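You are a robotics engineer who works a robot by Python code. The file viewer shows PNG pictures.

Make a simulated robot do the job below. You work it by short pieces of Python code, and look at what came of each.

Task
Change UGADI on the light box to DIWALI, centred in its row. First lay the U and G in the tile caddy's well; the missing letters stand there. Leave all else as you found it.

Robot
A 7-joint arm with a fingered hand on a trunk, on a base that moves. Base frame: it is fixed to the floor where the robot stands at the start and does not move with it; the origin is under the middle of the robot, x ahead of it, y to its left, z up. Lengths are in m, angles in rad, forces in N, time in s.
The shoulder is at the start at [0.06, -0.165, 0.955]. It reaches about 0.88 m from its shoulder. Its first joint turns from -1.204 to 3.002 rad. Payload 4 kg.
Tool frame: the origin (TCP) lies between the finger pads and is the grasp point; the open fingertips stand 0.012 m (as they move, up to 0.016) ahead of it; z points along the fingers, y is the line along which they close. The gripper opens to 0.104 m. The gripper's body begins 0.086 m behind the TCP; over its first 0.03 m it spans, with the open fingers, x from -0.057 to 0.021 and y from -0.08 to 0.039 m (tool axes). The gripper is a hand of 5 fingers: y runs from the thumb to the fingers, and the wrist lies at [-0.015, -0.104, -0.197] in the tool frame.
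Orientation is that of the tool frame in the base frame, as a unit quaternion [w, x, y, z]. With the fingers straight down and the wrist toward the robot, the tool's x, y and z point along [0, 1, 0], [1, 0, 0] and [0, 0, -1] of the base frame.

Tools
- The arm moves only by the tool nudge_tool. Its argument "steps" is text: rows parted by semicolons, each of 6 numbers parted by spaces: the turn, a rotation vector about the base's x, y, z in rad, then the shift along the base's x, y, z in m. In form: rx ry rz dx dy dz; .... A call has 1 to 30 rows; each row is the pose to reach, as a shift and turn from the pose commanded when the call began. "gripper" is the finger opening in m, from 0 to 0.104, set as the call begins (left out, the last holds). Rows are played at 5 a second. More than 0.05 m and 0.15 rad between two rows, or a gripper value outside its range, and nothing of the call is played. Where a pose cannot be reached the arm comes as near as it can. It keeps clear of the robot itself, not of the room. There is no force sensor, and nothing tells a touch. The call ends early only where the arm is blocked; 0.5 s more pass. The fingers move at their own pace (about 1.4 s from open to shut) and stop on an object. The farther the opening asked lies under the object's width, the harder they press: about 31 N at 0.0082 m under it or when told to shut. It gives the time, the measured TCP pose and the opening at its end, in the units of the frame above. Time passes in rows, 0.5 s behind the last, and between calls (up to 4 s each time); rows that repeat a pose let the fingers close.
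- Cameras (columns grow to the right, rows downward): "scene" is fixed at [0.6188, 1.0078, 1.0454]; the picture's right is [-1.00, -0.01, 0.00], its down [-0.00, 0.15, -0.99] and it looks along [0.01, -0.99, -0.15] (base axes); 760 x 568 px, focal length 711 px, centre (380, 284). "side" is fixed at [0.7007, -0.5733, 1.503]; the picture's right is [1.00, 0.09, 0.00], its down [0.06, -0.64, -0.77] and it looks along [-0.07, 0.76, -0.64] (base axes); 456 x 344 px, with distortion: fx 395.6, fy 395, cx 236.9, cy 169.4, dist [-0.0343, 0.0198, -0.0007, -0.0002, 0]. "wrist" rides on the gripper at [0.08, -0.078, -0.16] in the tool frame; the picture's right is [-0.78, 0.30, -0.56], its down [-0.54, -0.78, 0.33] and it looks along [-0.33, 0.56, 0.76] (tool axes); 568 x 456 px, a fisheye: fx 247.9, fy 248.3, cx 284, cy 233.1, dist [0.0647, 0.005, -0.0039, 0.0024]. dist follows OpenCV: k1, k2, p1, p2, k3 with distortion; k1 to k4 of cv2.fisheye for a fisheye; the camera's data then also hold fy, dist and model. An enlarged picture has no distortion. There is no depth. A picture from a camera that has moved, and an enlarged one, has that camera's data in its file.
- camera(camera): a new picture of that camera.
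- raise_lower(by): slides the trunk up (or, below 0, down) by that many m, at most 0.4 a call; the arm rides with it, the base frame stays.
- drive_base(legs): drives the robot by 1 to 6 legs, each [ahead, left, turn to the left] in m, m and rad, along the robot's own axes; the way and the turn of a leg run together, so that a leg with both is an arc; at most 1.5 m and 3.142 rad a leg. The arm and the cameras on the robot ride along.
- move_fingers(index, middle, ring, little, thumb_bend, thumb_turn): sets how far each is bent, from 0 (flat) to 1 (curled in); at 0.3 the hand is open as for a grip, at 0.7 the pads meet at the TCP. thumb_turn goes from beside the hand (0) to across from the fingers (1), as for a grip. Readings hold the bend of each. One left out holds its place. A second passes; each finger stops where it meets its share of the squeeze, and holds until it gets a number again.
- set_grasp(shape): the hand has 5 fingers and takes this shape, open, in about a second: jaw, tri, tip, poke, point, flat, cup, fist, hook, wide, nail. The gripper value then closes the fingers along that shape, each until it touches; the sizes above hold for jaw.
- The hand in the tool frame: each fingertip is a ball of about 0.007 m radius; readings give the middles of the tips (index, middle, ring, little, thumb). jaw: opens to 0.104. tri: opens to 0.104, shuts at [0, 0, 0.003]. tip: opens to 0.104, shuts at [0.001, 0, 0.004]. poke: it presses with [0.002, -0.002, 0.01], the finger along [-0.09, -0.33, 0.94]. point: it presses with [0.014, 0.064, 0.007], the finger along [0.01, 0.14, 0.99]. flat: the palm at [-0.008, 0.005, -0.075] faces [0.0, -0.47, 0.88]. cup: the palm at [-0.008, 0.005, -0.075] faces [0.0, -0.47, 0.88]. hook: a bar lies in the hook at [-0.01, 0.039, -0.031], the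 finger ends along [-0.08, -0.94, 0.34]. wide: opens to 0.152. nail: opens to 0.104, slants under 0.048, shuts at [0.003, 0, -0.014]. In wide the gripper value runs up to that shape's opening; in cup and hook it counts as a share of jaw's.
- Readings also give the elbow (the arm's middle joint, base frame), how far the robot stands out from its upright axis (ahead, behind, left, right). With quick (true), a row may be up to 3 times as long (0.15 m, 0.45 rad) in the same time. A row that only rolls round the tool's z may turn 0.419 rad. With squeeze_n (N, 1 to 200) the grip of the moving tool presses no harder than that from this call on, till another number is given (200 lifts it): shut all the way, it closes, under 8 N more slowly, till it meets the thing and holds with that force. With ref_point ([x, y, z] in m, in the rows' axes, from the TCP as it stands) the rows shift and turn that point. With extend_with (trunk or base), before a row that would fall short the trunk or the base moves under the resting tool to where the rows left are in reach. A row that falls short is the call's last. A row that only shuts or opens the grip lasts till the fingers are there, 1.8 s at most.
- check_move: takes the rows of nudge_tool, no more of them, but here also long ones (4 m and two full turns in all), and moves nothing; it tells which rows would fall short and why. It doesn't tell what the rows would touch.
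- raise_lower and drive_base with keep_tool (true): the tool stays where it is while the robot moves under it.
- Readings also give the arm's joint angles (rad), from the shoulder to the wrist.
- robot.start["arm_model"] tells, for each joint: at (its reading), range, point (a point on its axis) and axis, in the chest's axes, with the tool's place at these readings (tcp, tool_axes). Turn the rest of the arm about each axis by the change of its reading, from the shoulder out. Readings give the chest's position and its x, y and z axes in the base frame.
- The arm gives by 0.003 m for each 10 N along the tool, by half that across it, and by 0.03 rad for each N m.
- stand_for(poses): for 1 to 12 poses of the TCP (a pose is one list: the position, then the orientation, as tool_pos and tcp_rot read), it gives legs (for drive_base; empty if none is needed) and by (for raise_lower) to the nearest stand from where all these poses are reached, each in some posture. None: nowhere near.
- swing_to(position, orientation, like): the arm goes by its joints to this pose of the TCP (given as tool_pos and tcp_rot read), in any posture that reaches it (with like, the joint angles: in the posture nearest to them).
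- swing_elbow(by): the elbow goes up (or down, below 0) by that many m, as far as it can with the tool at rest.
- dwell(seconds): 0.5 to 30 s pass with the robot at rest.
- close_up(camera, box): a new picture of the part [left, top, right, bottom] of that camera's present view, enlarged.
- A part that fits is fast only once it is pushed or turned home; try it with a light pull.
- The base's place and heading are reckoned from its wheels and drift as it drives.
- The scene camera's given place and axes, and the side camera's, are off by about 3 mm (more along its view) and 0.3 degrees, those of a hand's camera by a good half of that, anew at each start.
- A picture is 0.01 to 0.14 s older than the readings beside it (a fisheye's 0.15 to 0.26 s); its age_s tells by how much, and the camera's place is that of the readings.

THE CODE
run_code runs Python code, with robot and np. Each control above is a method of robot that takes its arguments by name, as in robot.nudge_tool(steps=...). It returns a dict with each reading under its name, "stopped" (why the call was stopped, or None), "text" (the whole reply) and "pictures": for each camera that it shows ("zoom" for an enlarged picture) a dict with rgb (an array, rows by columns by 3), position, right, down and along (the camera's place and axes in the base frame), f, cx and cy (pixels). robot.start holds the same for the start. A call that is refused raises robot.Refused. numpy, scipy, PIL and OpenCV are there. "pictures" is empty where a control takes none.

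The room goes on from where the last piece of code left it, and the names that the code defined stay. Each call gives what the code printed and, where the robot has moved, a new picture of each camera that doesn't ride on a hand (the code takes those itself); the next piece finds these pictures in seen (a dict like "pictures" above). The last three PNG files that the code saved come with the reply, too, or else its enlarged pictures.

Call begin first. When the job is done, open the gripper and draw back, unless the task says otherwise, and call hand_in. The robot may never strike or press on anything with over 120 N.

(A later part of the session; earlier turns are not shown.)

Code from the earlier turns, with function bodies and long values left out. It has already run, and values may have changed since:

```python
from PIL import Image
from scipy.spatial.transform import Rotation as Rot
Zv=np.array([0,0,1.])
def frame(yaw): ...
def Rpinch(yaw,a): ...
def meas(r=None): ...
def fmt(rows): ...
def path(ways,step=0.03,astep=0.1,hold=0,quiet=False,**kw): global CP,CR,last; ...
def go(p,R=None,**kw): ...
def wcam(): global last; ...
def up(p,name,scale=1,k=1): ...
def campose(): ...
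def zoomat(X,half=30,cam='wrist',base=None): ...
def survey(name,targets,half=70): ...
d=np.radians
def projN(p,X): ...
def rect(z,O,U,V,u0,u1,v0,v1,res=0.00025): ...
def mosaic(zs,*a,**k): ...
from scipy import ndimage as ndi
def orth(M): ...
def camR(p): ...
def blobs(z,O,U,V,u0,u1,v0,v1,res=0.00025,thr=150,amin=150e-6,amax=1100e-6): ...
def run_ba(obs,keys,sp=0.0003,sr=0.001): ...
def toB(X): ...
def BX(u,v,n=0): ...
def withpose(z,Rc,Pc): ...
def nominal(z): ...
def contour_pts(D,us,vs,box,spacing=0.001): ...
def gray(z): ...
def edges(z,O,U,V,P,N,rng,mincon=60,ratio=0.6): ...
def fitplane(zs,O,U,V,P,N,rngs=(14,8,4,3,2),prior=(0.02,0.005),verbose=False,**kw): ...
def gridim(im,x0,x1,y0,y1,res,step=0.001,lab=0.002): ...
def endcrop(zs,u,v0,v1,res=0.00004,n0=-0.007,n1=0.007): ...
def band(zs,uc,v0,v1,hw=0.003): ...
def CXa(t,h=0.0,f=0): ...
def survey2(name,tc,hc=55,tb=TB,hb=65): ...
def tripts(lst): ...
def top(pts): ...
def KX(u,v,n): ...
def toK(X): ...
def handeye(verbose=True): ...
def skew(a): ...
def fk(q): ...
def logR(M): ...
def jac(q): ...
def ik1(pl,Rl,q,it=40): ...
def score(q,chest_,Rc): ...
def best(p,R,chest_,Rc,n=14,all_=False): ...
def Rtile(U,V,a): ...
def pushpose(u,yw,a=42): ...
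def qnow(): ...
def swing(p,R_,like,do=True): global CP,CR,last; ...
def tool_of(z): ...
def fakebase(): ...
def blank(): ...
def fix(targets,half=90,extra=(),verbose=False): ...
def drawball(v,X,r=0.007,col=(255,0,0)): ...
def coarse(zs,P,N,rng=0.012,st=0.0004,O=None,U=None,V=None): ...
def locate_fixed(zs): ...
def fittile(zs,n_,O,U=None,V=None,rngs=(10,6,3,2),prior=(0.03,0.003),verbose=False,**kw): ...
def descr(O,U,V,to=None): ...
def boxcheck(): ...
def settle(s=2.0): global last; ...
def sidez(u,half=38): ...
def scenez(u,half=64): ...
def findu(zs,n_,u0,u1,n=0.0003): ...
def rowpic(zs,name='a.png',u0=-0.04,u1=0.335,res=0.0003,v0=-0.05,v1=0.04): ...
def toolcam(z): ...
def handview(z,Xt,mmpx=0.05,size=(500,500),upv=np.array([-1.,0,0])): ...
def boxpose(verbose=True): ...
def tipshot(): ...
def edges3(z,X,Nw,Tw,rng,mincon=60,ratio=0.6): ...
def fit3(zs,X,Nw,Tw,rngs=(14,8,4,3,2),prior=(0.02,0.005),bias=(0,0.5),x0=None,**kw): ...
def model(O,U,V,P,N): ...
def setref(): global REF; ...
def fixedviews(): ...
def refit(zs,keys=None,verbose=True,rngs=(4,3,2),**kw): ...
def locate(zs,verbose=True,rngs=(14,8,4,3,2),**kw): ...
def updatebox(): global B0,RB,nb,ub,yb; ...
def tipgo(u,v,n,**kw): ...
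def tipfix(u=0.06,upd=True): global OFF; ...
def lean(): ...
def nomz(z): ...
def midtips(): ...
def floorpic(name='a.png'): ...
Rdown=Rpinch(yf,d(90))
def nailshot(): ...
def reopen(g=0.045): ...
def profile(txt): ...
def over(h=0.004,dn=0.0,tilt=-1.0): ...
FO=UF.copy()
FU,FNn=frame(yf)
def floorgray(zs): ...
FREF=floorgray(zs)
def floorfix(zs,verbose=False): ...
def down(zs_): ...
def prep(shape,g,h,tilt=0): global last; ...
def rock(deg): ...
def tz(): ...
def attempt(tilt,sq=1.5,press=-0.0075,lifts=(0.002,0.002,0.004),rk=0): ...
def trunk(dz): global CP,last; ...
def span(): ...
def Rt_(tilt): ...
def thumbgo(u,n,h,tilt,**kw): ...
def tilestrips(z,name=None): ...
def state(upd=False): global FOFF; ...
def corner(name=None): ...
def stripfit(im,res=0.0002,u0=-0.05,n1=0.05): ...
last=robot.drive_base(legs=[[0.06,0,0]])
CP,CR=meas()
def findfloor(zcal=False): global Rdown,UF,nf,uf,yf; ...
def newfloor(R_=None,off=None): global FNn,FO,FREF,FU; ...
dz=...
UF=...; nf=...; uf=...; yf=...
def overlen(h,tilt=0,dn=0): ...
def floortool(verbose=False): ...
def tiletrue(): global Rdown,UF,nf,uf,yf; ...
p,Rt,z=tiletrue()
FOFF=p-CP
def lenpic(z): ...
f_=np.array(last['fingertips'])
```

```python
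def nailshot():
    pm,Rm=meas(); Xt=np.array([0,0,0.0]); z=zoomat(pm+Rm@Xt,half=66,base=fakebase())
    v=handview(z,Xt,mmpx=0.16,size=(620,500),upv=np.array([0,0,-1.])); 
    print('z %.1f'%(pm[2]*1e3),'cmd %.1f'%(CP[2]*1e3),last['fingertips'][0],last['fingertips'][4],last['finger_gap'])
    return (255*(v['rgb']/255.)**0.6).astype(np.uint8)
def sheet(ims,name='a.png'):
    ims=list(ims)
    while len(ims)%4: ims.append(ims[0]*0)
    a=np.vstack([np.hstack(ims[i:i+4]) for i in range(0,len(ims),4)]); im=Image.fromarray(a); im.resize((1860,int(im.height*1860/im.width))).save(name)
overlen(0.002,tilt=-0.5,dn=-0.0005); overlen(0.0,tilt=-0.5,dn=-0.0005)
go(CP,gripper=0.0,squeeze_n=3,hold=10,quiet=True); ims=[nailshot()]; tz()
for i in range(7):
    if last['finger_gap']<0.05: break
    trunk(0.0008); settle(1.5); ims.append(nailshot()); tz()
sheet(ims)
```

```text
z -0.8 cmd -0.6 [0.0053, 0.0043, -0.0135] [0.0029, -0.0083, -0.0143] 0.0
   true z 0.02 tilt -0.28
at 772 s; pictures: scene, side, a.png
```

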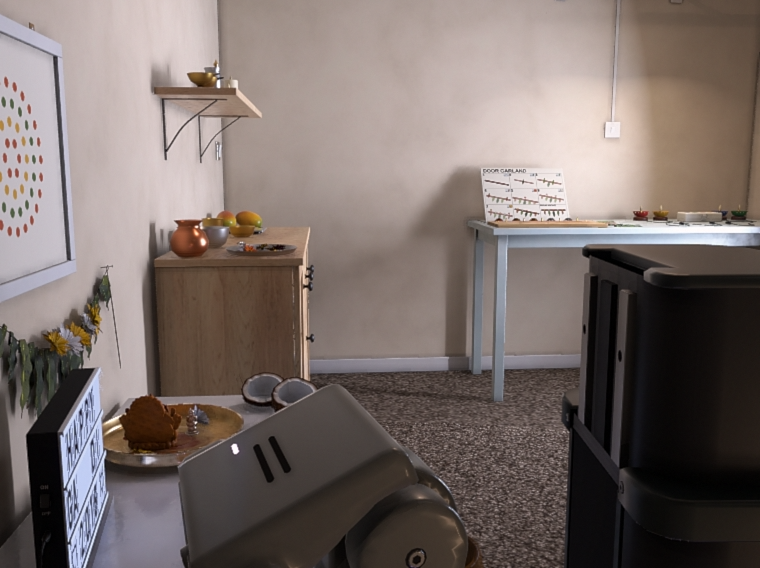

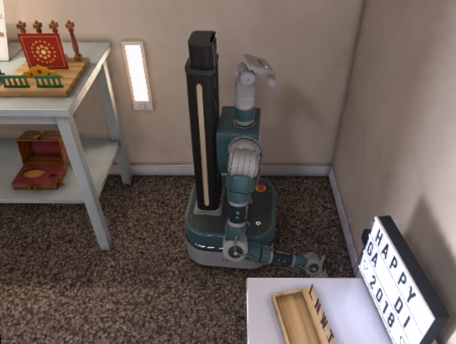

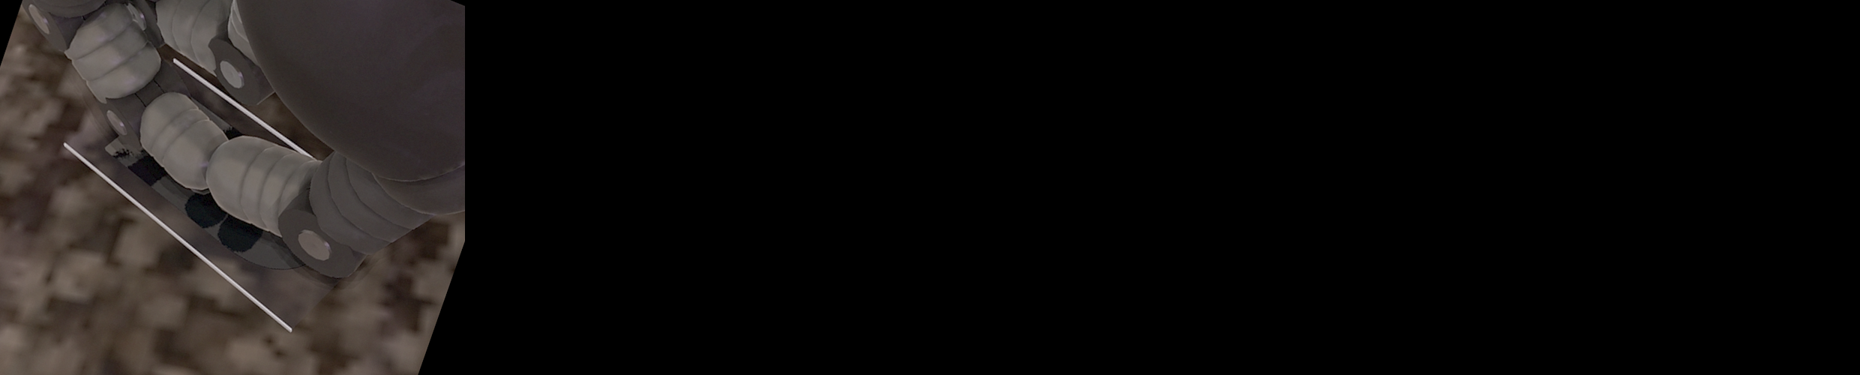

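```python
def lenprep(g):
    global FOFF
    go(np.r_[CP[:2],0.035],step=0.01,quiet=True); go(CP,gripper=0.07,hold=5,quiet=True,squeeze_n=5); settle(1); findfloor()
    go(CP,gripper=g,hold=3,quiet=True); settle(3)
    overlen(0.007); settle(); p,Rt,z=tiletrue(); FOFF=p-CP
    im=mosaic([z],UF+0.0005*Zv,uf,nf,-0.05,0.05,-0.04,0.05,res=0.0002); s=stripfit(im); 
    g_=im.astype(float).min(2); y=int((0.05-s[3:].mean()*1e-3)/0.0002); pr=g_[y-2:y+3].mean(0); j=np.nonzero(pr>0.75*np.percentile(pr,90))[0]
    ends=(-0.05+j[[0,-1]]*0.0002); print('strips',s,'ends',ends*1e3,'gap',last['finger_gap'],last['fingertips'][0],last['fingertips'][4])
    return z,ends.mean()
z,dn=lenprep(0.057); Image.fromarray(lenpic(z)).save('b.png')
overlen(0.002,tilt=-0.5,dn=dn); overlen(-0.0025,tilt=-0.5,dn=dn); ims=[nailshot()]; tz()
go(CP,gripper=0.0,squeeze_n=3,hold=10,quiet=True); ims.append(nailshot()); tz()
for i in range(6):
    if last['finger_gap']<0.048: break
    trunk(0.0008); settle(1.5); ims.append(nailshot()); tz()
sheet(ims)
```

```text
tile at [ 2.1 -0.3] turn 0.6 width 34.12 len 66.4
floor pts 143 med 0.19
strips [-16.82 -16.7  -16.74  17.26  17.26  17.28] ends [-33.2  32.6] gap 0.0571 [-0.0004, 0.0364, -0.0077] [0.0011, -0.0359, -0.0078]
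z 1.5 cmd -2.3 [-0.0004, 0.0364, -0.0077] [0.0003, -0.037, -0.0086] 0.0564
   true z 2.10 tilt -0.66
z -4.1 cmd -2.3 [0.0041, 0.0039, -0.0133] [0.0031, -0.0089, -0.0135] 0.0001
   true z -2.43 tilt -0.63
at 788 s; pictures: scene, side, b.png, a.png
```

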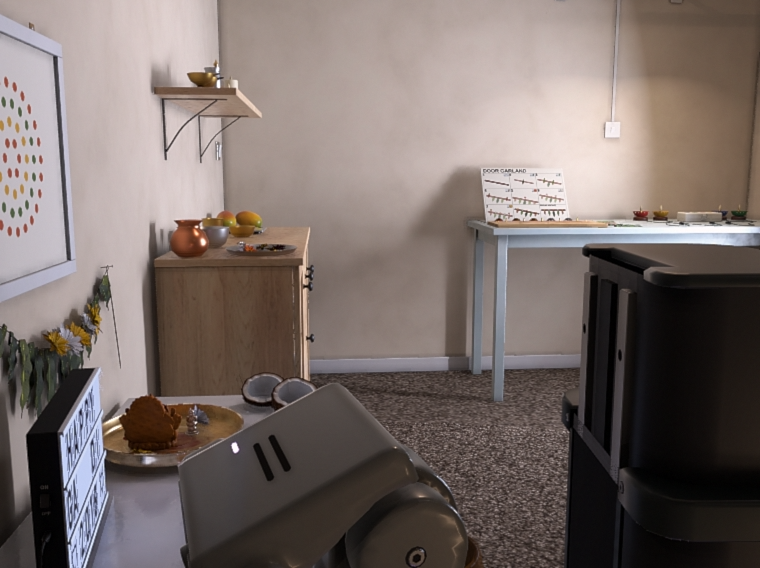

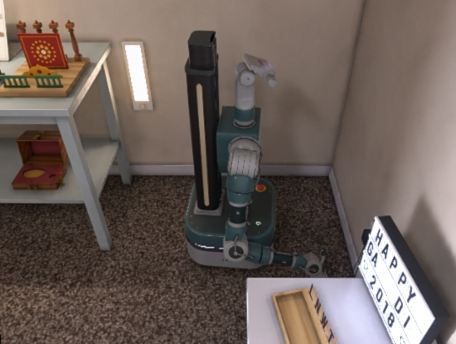

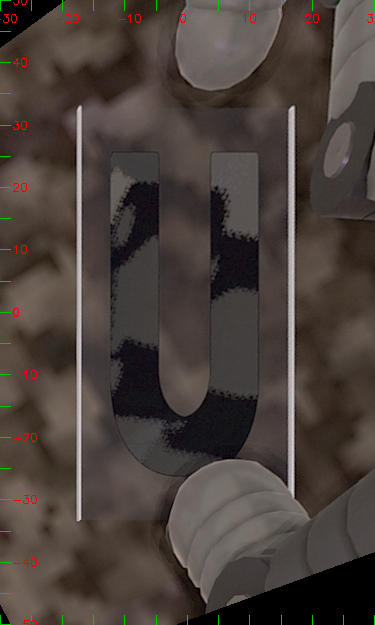

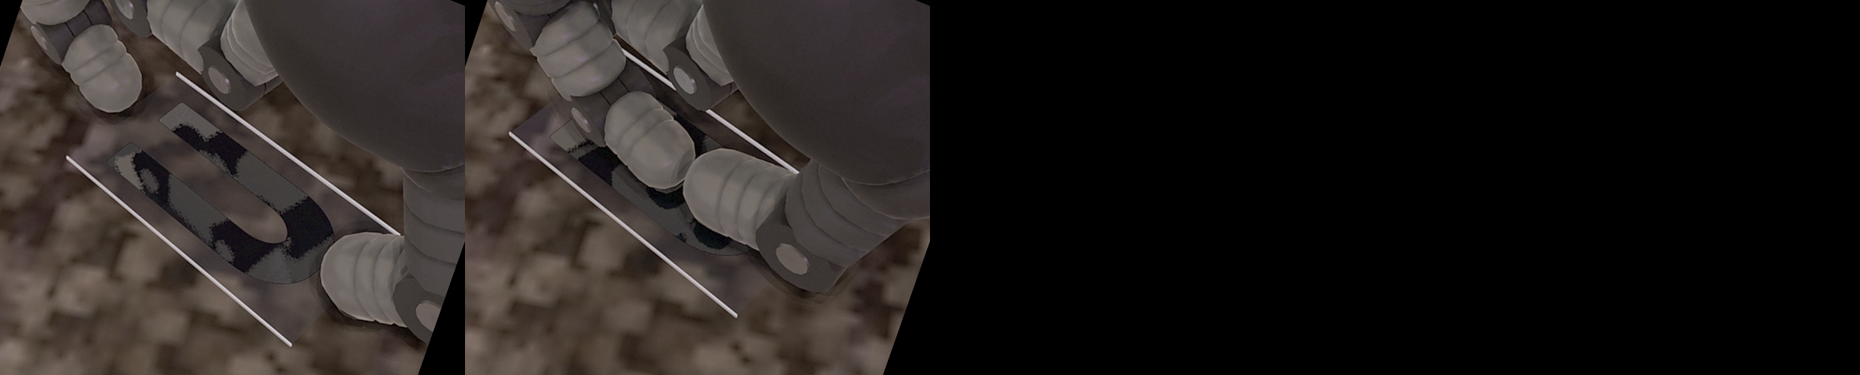

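```python
go(np.r_[CP[:2],0.04],step=0.01,quiet=True); last=robot.set_grasp(shape='tip'); go(CP,gripper=0.104,hold=3,quiet=True,squeeze_n=20); settle(5); findfloor()
th=np.array(last['fingertips'][4]); print(last['fingertips'][0],th,last['bend'])
def Rl_(tilt): return Rpinch(yf-d(90),d(90))@Rot.from_rotvec([d(tilt),0,0]).as_matrix()
def thumbgo(a,h,tilt,lat=0,**kw):
    R_=Rl_(tilt); go(UF+a*uf+lat*nf+h*Zv-R_@th-FOFF,R_,quiet=True,**kw)
def lstate(upd=False):
    global FOFF
    zs=floorfix([nomz(zoomat(UF+0.03*nf,half=90,base=fakebase()))]); p,Rt=tool_of(zs[0]); f_=np.array(last['fingertips'])
    if upd: FOFF=(p+Rt@th)-(CP+CR@th)
    print('thumb',((p+Rt@f_[4]-UF)@np.c_[uf,nf,Zv]*1e3).round(1),'press',((p+Rt@th-CP-CR@th-FOFF)[2]*1e3).round(1),last['bend'][4])
    return lenpic(zs[0])
thumbgo(-0.033,0.014,-3,step=0.01); settle(); ims=[lstate(True)]
thumbgo(-0.033,0.0095,-3,step=0.002); settle(1); ims.append(lstate())
for a in [-0.033,-0.034,-0.035,-0.036,-0.037,-0.038]:
    thumbgo(a,0.007,-3,step=0.001); ims.append(lstate())
Image.fromarray(np.hstack(ims)).resize((1900,396)).save('a.png')
```

```text
tile at [5.1 1.3] turn 1.0 width 34.10 len 66.2
[-0.0002, 0.0578, 0.0022] [-0.0003 -0.06    0.0026] [0.3, 0.93, 0.95, 0.97, 0.33, 0.98]
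thumb [-33.6   0.4  15.6] press -0.0 0.33
thumb [-31.8  -1.6   8.2] press -1.3 0.33
thumb [-32.3  -0.7   9.2] press 0.7 0.33
thumb [-32.8  -1.    8.1] press -0.3 0.35
thumb [-30.6   0.7   7.7] press -0.2 0.38
thumb [-29.9  -1.7   7.9] press -0.1 0.38
thumb [-29.2   0.5   7.9] press -0.3 0.38
thumb [-30.1   0.1   8.3] press 0.2 0.38
at 808 s; pictures: scene, side, a.png
```

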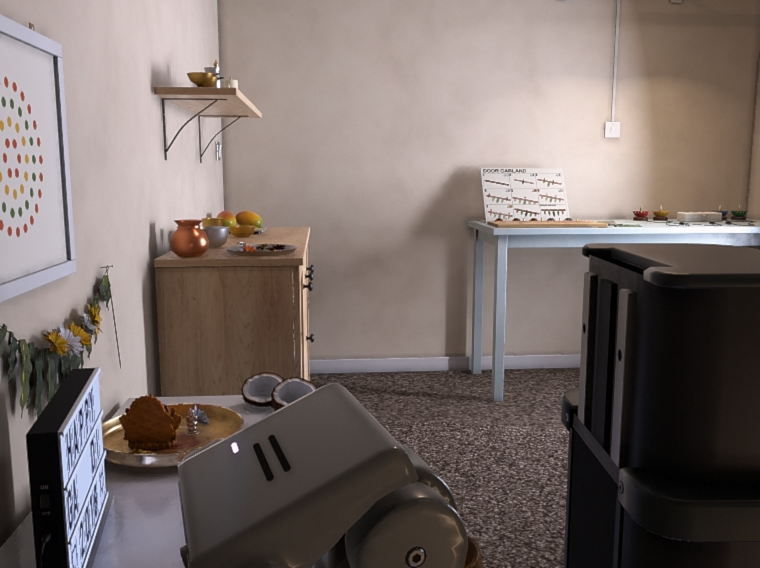

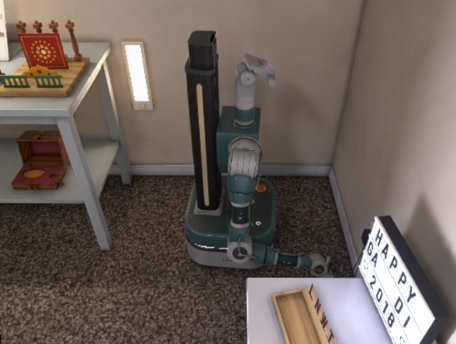

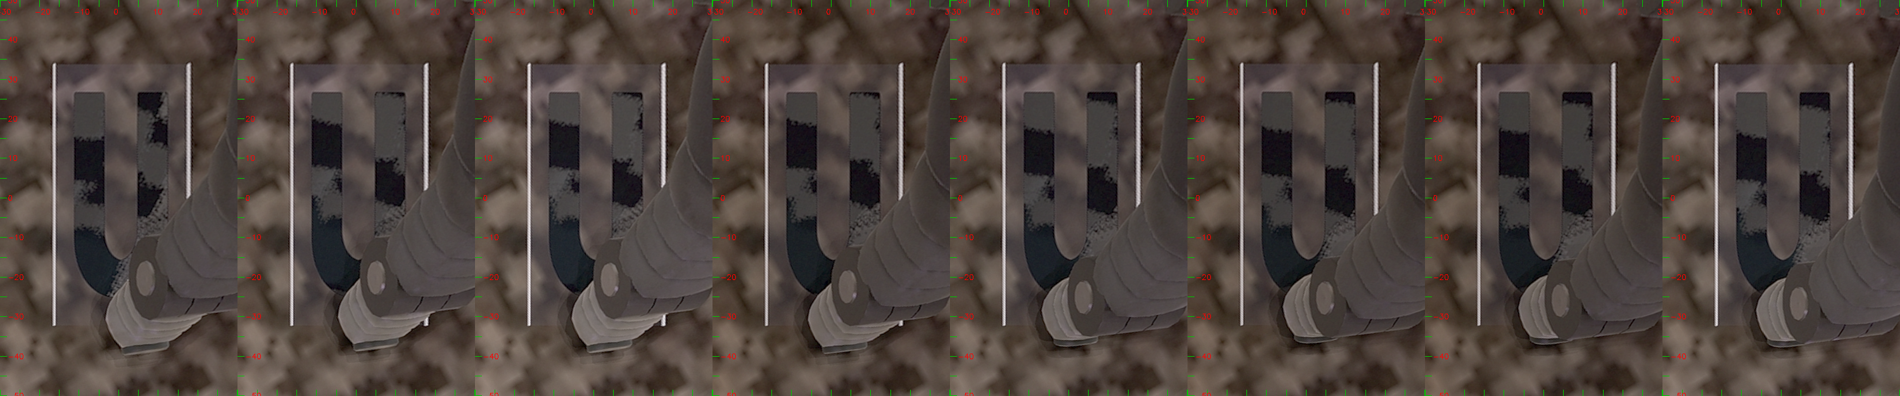

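```python
go(CP+0.05*Zv-0.03*uf,step=0.01,quiet=True); settle(2)
zs=floorfix([nomz(zoomat(UF+a*uf+b*nf,half=80,base=fakebase())) for a,b in [(0,0.03),(-0.06,0.03),(-0.06,-0.05),(0.02,-0.06)]])
im=mosaic(zs,UF,-nf,uf,-0.13,0.13,-0.13,0.13,res=0.0003)
Image.fromarray(gridim((255*(im/255.)**0.6).astype(np.uint8),-0.13,0.13,-0.13,0.13,0.0003,0.01,0.02)).save('a.png')
up(wcam(),'b.png',1.5); print(UF,np.degrees(yf))
```

```text
[1.0236 0.3793 0.    ] 64.82395498853673
at 816 s; pictures: scene, side, a.png, b.png
```

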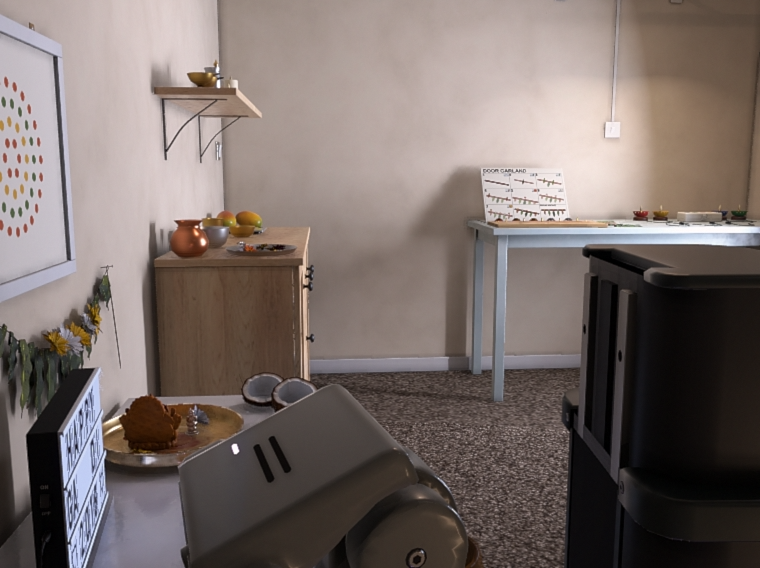

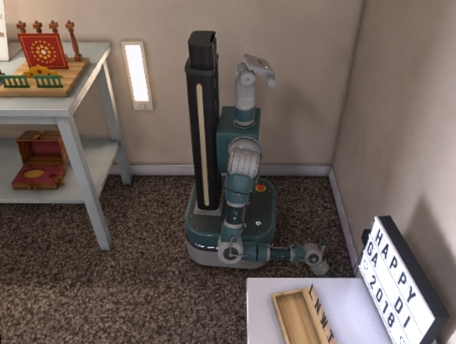

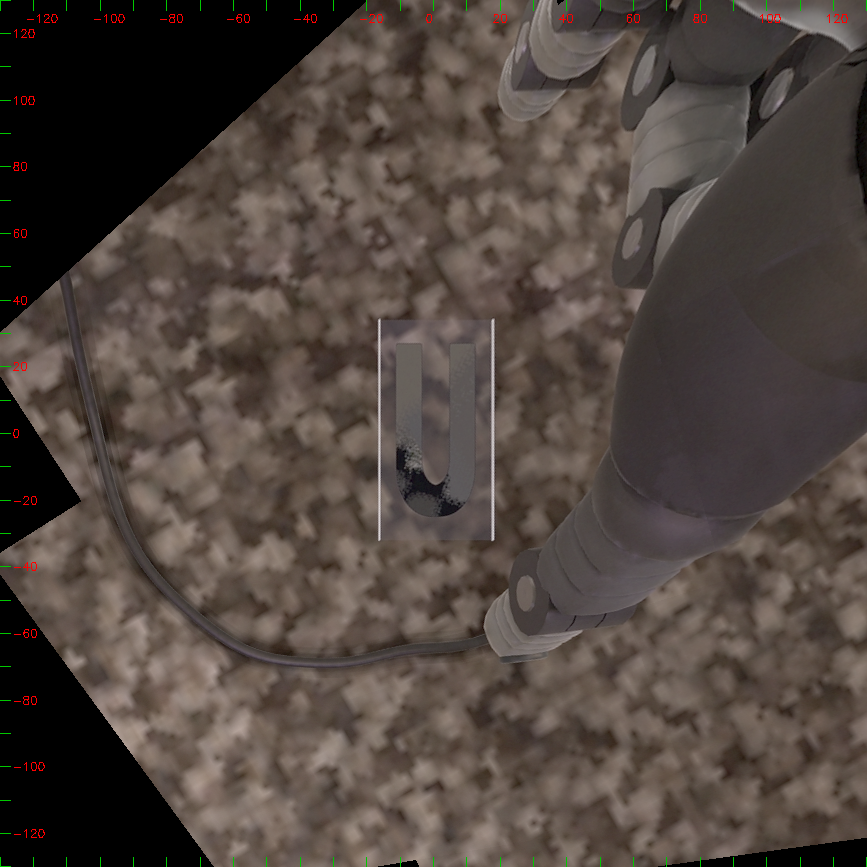

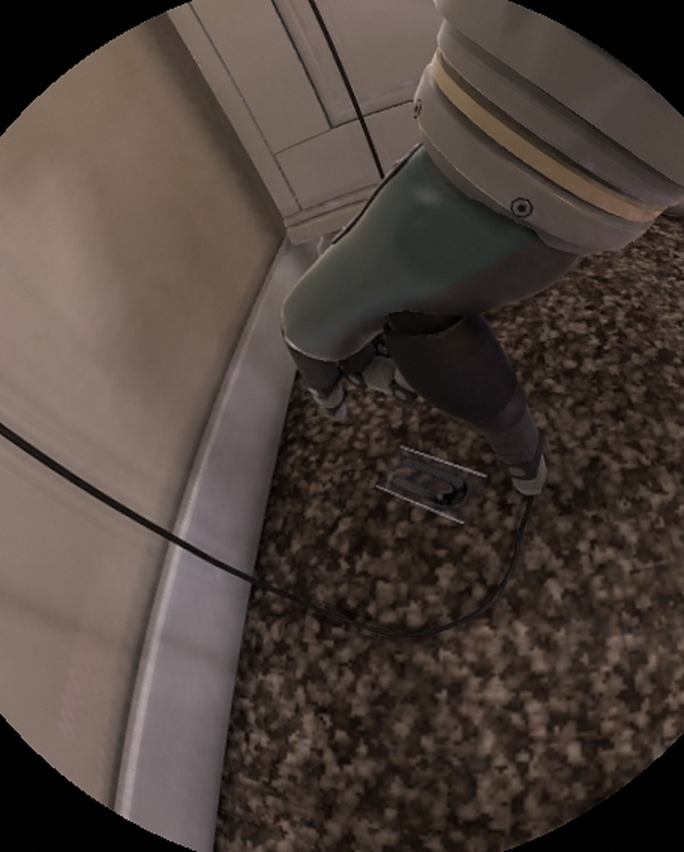

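```python
last=robot.set_grasp(shape='nail'); go(CP,gripper=0.042,hold=6,quiet=True,squeeze_n=5); settle(2)
th=np.array(last['fingertips'][0])+[0,-0.004,0.0083]; print(last['fingertips'][0],last['fingertips'][4])
UF0=UF.copy()
def lenpic(z,a0=-0.09,a1=0.05):
    return gridim((255*(mosaic([z],UF+0.0005*Zv,-nf,uf,-0.03,0.03,a0,a1,res=0.0002)/255.)**0.6).astype(np.uint8),-0.03,0.03,a0,a1,0.0002,0.005,0.01)
def lstate(upd=False,a=-0.02):
    global FOFF
    zs=floorfix([nomz(zoomat(UF+0.02*nf+a*uf,half=90,base=fakebase()))]); p,Rt=tool_of(zs[0]); f_=np.array(last['fingertips'])
    if upd: FOFF=(p+Rt@th)-(CP+CR@th)
    print('pt',((p+Rt@th-UF)@np.c_[uf,nf,Zv]*1e3).round(1),'press',((p+Rt@th-CP-CR@th-FOFF)[2]*1e3).round(1),last['finger_gap'],last['fingertips'][0])
    return lenpic(zs[0])
thumbgo(0.039,0.005,4,lat=-0.001,step=0.01); settle(); ims=[lstate(True)]
thumbgo(0.039,-0.001,4,lat=-0.001,step=0.002)
for a in [0.02,0.005,0.0,-0.005]:
    thumbgo(a,-0.001,4,lat=-0.001,step=0.003); ims.append(lstate())
thumbgo(-0.003,0.02,4,step=0.005); ims.append(lstate())
Image.fromarray(np.hstack(ims)).save('a.png')
```

```text
[0.0005, 0.0279, -0.0142] [0.0015, -0.0291, -0.015]
pt [39.4 -1.3  4.1] press 0.0 0.0427 [0.0005, 0.0279, -0.0142]
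pt [21.3 -1.2  0.2] press 1.2 0.0425 [0.0005, 0.0288, -0.014]
pt [ 7.1 -1.4  0.5] press 1.5 0.0419 [0.001, 0.0285, -0.0138]
pt [ 2.8 -1.4  0.4] press 1.4 0.0419 [0.001, 0.0285, -0.0138]
pt [-0.2 -1.6 -0.1] press 0.9 0.0415 [0.001, 0.0285, -0.0138]
pt [-2.3 -1.1 17.7] press -2.3 0.0421 [0.001, 0.0285, -0.0138]
at 834 s; pictures: scene, side, a.png
```

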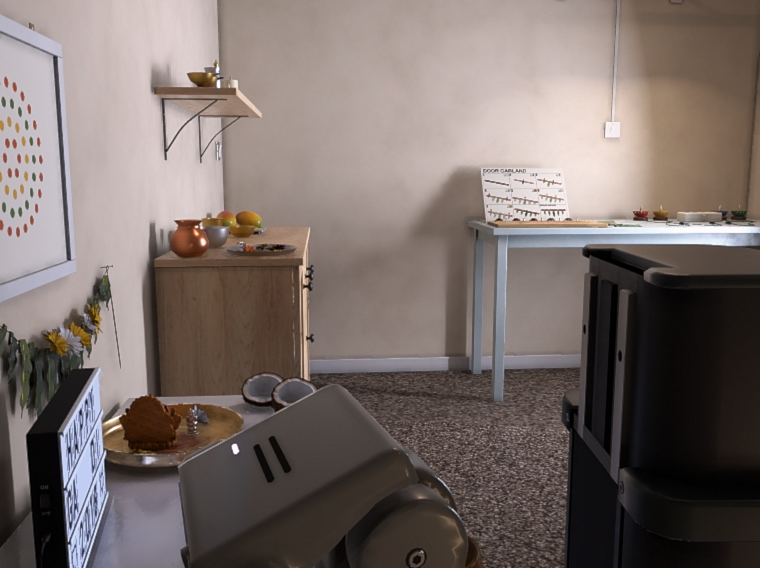

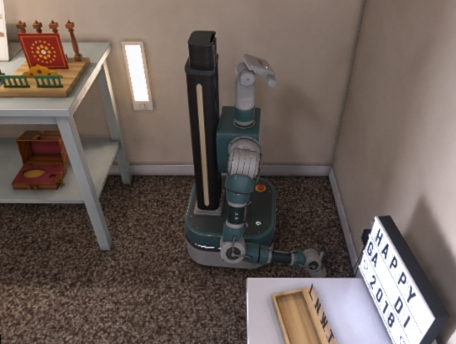

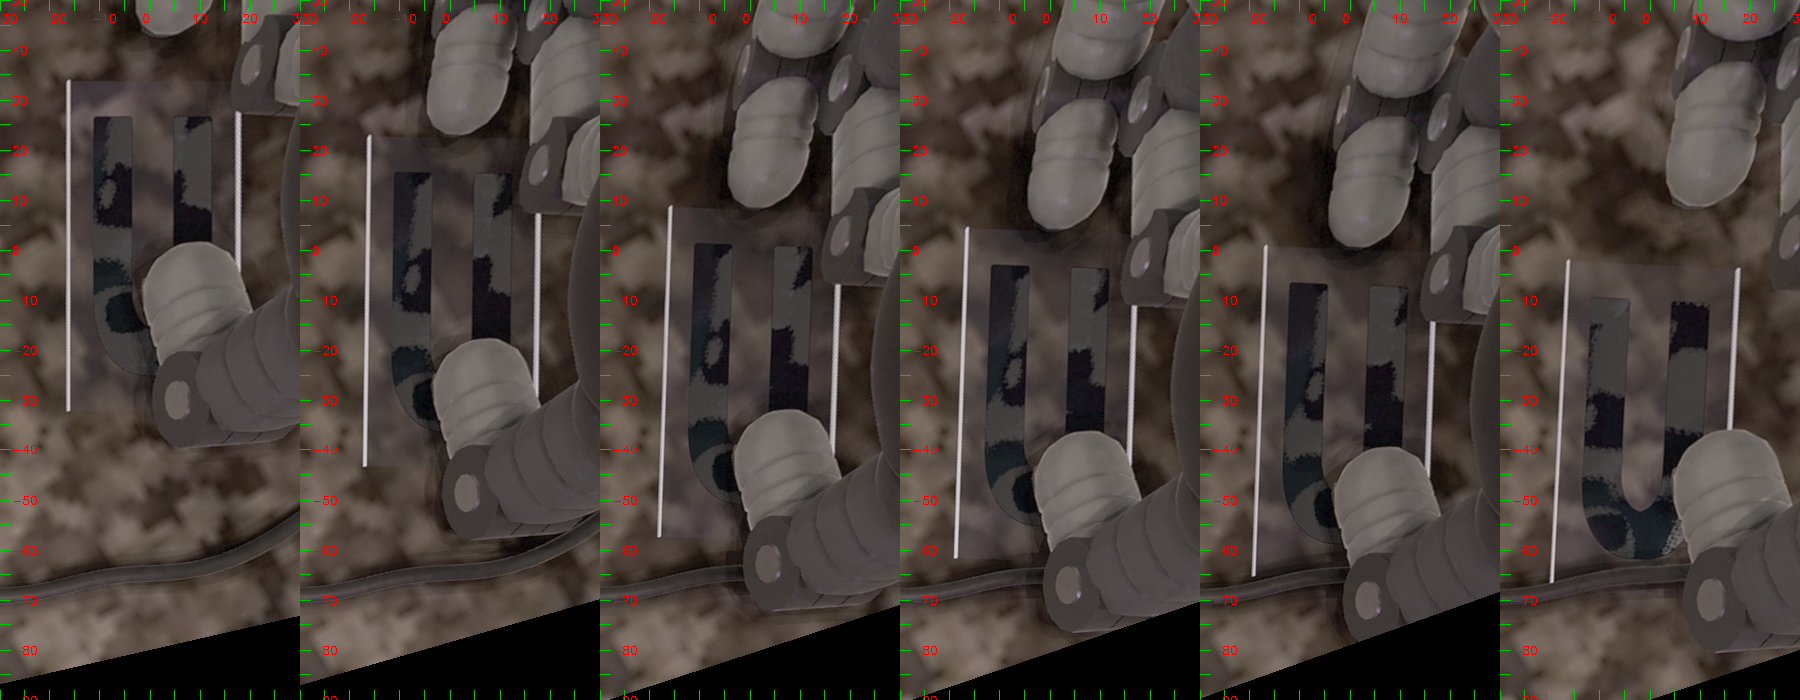

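```python
import inspect, types
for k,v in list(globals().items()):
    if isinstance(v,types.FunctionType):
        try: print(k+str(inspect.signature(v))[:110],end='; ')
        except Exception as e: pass
print()
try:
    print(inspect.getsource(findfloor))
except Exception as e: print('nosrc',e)
r=robot.camera(camera='wrist')
print({k:(v if k not in('pictures','text') else None) for k,v in r.items()})
from PIL import Image
Image.fromarray(r['pictures']['wrist']['rgb']).save('w.png')
```

```text
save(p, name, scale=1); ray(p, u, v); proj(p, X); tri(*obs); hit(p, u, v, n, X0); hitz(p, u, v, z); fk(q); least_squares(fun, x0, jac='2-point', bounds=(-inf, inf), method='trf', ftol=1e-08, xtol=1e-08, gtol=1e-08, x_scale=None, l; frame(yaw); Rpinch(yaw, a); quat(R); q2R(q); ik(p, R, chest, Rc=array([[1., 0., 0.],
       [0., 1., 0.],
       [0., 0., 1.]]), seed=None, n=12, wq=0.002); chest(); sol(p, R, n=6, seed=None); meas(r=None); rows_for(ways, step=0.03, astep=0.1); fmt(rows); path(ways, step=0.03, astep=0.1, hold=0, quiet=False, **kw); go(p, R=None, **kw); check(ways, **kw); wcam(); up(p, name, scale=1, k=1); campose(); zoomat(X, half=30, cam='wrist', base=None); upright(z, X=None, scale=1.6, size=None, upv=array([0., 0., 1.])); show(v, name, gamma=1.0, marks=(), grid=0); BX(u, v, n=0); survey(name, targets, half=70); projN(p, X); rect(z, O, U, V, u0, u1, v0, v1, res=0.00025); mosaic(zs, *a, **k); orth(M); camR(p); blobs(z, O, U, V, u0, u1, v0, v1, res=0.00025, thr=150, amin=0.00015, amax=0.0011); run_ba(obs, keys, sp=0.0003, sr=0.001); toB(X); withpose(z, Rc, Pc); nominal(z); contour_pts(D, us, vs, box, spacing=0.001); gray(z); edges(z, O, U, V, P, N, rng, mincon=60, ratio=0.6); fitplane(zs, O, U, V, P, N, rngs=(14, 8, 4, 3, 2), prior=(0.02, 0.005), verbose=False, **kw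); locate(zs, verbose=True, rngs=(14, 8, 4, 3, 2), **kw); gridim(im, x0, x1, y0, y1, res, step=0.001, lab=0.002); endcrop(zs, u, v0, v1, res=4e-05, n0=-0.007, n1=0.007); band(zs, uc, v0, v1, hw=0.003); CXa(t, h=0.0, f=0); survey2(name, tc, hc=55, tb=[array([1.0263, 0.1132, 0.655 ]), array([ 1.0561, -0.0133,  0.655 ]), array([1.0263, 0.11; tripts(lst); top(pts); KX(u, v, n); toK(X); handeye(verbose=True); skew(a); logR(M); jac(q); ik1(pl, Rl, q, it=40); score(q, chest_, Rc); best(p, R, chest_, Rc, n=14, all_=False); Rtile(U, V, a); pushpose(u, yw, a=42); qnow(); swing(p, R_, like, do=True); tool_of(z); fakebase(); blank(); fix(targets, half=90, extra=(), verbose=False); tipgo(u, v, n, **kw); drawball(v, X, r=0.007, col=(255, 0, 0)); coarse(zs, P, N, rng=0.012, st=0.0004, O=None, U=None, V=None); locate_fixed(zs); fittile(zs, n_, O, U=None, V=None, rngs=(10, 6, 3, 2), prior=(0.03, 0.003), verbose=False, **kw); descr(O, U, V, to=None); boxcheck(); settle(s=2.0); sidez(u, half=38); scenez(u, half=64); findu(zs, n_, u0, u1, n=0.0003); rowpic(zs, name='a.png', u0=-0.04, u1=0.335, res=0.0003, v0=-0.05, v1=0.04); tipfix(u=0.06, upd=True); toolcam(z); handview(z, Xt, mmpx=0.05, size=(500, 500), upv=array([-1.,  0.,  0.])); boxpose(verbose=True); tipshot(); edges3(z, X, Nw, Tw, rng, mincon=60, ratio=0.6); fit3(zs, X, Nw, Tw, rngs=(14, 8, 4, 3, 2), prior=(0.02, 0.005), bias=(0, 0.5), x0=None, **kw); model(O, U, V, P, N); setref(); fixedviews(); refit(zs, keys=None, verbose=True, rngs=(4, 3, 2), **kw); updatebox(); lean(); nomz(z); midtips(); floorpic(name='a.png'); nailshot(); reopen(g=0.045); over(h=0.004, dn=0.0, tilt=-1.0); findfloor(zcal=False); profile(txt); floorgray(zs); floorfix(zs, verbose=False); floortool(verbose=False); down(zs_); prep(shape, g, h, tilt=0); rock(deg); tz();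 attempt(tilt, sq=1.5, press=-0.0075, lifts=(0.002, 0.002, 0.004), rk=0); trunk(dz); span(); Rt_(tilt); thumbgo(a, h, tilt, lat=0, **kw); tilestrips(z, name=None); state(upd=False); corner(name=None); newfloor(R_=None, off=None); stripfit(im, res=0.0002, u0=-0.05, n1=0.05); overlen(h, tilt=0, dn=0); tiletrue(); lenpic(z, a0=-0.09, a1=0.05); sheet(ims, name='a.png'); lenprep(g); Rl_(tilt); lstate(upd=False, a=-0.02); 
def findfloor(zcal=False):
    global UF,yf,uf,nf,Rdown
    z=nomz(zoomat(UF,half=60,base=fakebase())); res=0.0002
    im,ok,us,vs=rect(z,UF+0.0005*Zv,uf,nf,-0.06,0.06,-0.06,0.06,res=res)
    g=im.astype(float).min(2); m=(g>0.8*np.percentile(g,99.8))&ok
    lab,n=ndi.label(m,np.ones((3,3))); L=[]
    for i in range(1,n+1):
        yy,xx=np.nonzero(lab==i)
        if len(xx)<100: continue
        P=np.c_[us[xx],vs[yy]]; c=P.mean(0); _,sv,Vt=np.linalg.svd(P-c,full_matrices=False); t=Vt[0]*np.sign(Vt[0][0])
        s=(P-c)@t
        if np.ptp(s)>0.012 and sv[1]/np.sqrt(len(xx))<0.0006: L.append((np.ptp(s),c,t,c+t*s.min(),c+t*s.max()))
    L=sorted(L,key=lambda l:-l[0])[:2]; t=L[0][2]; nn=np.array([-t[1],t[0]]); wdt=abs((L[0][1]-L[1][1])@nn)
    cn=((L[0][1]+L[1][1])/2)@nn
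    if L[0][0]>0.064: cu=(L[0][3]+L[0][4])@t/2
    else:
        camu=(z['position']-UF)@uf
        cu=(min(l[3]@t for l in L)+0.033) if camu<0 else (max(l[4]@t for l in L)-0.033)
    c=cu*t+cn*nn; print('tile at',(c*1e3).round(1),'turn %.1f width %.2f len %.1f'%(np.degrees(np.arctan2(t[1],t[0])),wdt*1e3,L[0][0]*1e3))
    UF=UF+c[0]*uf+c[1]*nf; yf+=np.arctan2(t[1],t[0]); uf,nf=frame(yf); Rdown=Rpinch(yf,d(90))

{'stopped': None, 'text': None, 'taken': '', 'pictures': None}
at 834 s; pictures: w.png
```

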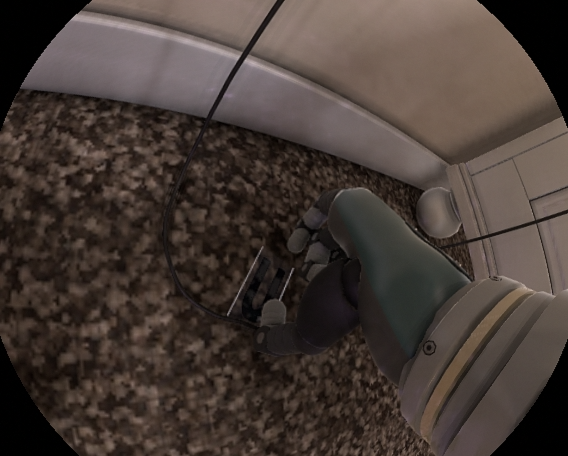

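```python
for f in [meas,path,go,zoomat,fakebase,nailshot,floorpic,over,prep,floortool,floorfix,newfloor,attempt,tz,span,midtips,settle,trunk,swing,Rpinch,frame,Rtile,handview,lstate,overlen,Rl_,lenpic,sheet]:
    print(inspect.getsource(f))
r=robot.dwell(seconds=0.5); print(r['text']); print(r.keys())
```

```text
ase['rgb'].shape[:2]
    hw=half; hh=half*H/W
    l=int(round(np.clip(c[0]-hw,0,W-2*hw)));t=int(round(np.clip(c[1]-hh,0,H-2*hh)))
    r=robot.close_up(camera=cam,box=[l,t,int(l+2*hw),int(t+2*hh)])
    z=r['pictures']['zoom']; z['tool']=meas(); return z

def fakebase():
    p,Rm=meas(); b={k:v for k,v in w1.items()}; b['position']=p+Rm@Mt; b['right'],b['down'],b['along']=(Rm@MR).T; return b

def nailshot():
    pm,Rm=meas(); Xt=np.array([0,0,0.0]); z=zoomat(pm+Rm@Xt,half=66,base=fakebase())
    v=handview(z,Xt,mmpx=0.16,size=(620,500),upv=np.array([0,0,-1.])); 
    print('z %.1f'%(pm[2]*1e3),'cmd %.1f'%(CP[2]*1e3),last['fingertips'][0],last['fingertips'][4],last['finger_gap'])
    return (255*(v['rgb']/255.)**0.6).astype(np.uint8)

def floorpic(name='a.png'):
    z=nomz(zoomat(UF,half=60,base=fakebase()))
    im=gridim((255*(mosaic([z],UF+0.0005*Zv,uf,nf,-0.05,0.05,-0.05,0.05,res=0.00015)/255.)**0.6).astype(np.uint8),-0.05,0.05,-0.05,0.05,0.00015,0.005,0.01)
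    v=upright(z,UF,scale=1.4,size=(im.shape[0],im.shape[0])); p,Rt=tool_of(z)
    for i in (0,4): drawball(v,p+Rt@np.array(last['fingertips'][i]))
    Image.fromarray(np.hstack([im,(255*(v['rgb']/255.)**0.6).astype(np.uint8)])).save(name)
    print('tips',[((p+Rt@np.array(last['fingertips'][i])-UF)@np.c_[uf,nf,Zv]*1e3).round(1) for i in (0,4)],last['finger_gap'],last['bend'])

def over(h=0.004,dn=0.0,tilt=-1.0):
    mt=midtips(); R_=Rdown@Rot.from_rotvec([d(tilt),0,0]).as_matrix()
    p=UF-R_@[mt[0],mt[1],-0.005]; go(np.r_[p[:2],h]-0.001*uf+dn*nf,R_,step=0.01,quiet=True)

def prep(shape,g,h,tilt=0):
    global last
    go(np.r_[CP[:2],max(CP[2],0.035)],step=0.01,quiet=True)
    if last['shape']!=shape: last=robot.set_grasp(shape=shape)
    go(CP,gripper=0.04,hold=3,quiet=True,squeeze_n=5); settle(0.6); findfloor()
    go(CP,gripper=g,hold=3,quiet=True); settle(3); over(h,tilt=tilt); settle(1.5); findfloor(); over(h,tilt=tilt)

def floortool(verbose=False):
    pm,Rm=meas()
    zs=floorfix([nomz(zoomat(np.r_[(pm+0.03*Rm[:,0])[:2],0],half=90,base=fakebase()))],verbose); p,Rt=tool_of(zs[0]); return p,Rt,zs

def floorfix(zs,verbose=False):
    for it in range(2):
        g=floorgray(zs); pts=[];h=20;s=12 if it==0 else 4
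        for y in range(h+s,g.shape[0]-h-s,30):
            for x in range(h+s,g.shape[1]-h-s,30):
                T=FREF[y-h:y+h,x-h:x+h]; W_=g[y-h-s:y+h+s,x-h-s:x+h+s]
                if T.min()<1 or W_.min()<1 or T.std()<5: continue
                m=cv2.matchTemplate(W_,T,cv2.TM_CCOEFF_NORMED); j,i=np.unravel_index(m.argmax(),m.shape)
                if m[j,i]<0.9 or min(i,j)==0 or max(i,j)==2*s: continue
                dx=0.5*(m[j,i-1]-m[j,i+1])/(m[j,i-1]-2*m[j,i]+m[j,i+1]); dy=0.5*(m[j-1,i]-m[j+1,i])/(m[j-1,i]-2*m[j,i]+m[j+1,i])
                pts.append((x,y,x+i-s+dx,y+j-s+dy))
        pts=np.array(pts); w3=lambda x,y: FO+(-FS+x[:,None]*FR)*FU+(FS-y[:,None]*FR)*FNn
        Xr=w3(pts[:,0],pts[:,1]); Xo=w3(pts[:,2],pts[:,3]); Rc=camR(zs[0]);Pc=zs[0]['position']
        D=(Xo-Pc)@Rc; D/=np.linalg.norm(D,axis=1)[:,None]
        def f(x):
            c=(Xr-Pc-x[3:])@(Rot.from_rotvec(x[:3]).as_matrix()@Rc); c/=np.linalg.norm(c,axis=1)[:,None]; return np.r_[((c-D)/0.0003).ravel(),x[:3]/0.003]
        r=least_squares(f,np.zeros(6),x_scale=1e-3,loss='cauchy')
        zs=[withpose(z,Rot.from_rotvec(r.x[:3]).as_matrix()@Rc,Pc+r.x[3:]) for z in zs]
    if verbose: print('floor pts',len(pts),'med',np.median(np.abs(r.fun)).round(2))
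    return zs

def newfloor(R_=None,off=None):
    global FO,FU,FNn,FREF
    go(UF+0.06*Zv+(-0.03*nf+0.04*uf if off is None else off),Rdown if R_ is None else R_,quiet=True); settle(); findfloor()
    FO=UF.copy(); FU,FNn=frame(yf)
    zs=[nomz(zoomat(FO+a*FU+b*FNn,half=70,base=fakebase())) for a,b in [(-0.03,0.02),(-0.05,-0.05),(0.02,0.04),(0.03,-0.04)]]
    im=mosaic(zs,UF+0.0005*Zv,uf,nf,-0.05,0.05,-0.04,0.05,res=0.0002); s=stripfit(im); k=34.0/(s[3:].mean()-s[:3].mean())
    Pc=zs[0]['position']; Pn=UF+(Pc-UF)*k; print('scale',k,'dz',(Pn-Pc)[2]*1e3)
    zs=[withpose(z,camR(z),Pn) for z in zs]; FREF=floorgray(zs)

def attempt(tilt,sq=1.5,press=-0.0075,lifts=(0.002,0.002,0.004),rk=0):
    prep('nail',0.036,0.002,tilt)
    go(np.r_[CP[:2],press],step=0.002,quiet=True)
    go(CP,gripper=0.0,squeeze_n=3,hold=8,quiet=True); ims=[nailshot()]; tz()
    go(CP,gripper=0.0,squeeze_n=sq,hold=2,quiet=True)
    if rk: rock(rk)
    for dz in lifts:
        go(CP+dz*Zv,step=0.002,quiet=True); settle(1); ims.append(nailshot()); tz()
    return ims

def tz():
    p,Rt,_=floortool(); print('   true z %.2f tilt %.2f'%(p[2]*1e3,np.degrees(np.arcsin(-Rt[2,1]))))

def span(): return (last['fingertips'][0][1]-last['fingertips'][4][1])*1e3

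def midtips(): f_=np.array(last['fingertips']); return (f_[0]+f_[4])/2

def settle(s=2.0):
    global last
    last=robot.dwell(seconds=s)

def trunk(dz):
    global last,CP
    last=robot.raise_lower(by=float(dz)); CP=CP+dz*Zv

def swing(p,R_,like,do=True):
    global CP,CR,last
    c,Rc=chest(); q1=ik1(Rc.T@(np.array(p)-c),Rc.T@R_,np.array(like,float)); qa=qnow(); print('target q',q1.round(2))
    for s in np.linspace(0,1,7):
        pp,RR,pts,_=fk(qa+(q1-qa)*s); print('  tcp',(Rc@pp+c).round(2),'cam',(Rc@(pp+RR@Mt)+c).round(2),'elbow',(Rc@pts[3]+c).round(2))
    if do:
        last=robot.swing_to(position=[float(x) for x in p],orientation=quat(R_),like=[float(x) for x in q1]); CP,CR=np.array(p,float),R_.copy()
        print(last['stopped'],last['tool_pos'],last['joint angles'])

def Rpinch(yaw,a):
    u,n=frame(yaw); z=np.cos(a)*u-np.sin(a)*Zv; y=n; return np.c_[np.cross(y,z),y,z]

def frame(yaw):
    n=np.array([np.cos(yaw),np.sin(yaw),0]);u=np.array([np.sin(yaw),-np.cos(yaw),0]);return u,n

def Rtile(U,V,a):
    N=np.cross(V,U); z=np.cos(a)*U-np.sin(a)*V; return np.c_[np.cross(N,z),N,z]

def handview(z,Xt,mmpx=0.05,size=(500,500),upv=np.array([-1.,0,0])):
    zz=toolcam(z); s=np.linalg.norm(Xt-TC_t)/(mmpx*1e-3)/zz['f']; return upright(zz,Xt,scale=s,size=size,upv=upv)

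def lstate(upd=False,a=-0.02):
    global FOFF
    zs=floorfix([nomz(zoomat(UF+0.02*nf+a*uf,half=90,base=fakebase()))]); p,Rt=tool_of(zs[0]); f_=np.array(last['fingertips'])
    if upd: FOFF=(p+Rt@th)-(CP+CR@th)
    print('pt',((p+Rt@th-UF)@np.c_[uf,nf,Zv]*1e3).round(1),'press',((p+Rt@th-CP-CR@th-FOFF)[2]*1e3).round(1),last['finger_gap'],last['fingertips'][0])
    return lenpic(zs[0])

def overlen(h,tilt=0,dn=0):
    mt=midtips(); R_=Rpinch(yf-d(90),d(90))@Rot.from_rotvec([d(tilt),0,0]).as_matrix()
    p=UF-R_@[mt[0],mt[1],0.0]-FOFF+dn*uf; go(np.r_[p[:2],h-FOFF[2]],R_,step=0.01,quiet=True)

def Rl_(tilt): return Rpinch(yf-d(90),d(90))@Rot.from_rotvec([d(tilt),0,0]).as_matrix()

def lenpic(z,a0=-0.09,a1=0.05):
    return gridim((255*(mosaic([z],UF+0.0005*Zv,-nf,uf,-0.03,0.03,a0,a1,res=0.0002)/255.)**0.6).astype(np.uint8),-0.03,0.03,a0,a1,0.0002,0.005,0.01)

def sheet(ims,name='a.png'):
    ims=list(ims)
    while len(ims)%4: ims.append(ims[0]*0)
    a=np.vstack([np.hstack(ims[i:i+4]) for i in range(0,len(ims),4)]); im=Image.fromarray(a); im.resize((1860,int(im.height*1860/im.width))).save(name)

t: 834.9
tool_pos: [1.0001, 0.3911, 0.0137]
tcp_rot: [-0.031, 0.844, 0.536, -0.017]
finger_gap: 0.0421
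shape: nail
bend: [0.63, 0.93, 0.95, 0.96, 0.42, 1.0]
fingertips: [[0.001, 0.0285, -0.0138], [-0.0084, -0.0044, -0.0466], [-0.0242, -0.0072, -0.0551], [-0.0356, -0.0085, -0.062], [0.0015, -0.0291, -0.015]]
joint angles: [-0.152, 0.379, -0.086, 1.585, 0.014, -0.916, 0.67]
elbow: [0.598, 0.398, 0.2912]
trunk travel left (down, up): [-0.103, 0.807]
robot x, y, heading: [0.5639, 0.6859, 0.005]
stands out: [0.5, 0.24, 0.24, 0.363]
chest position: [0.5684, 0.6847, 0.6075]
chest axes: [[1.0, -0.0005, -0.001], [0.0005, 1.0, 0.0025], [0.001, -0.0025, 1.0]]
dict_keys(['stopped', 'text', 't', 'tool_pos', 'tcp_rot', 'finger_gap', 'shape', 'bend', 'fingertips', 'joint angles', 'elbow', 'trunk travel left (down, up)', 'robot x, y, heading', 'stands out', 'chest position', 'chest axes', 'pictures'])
at 835 s; pictures: scene, side
```

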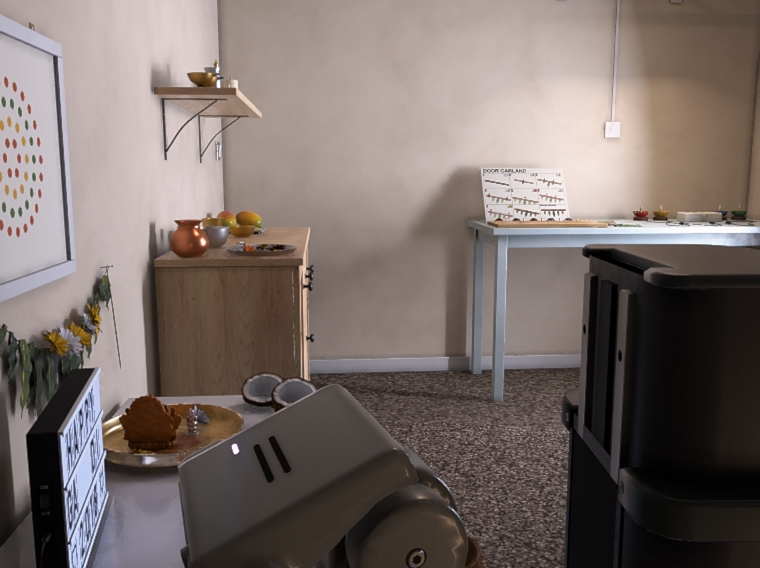

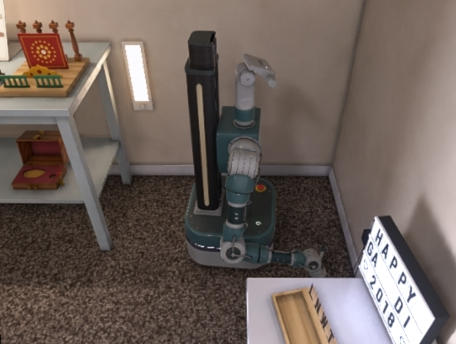

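```python
UF=UF-0.036*uf
go(np.r_[CP[:2],0.05],step=0.01,quiet=True); settle(1); findfloor(); print(UF,np.degrees(yf))
def tipzoom(i,half=24,mmpx=0.06,size=(460,460)):
    pm,Rm=meas(); Xt=np.array(last['fingertips'][i]); z=zoomat(pm+Rm@Xt,half=half,base=fakebase())
    v=handview(z,Xt,mmpx=mmpx,size=size,upv=np.array([0,0,-1.]))
    return (255*(v['rgb']/255.)**0.5).astype(np.uint8)
ims=[tipzoom(0),tipzoom(4)]
print(last['fingertips'],last['bend'])
last=robot.set_grasp(shape='jaw'); go(CP,gripper=0.034,hold=4,quiet=True); settle(2)
ims+=[tipzoom(0),tipzoom(4)]; print(last['fingertips'],last['bend'])
go(CP,gripper=0.07,hold=4,quiet=True); settle(2)
ims+=[tipzoom(0),tipzoom(4)]; print(last['fingertips'],last['bend'])
last=robot.set_grasp(shape='tip'); go(CP,gripper=0.034,hold=4,quiet=True); settle(2)
ims+=[tipzoom(0),tipzoom(4)]; print(last['fingertips'],last['bend'])
sheet(ims)
```

```text
tile at [3.2 2.9] turn -2.9 width 33.94 len 64.5
[0.9952 0.3958 0.    ] 61.891727307431665
[[0.001, 0.0285, -0.0138], [-0.0084, -0.0044, -0.0466], [-0.0242, -0.0072, -0.0551], [-0.0356, -0.0085, -0.062], [0.0015, -0.0291, -0.015]] [0.63, 0.93, 0.95, 0.96, 0.42, 1.0]
[[0.0064, 0.0229, 0.0035], [-0.0109, 0.0254, 0.0034], [-0.0265, 0.0248, 0.0], [-0.0433, 0.0261, -0.0124], [-0.0001, -0.025, 0.0028]] [0.57, 0.57, 0.57, 0.57, 0.57, 1.0]
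[[0.0058, 0.0403, 0.0038], [-0.0117, 0.0415, 0.0043], [-0.027, 0.0429, 0.0007], [-0.0429, 0.0431, -0.0122], [-0.0002, -0.0429, 0.0031]] [0.43, 0.43, 0.43, 0.43, 0.43, 0.99]
[[0.0009, 0.0241, 0.0039], [-0.0086, -0.0038, -0.0468], [-0.0252, -0.0065, -0.0548], [-0.0364, -0.008, -0.0613], [0.0003, -0.0249, 0.0031]] [0.57, 0.93, 0.95, 0.96, 0.56, 1.0]
at 851 s; pictures: scene, side, a.png
```

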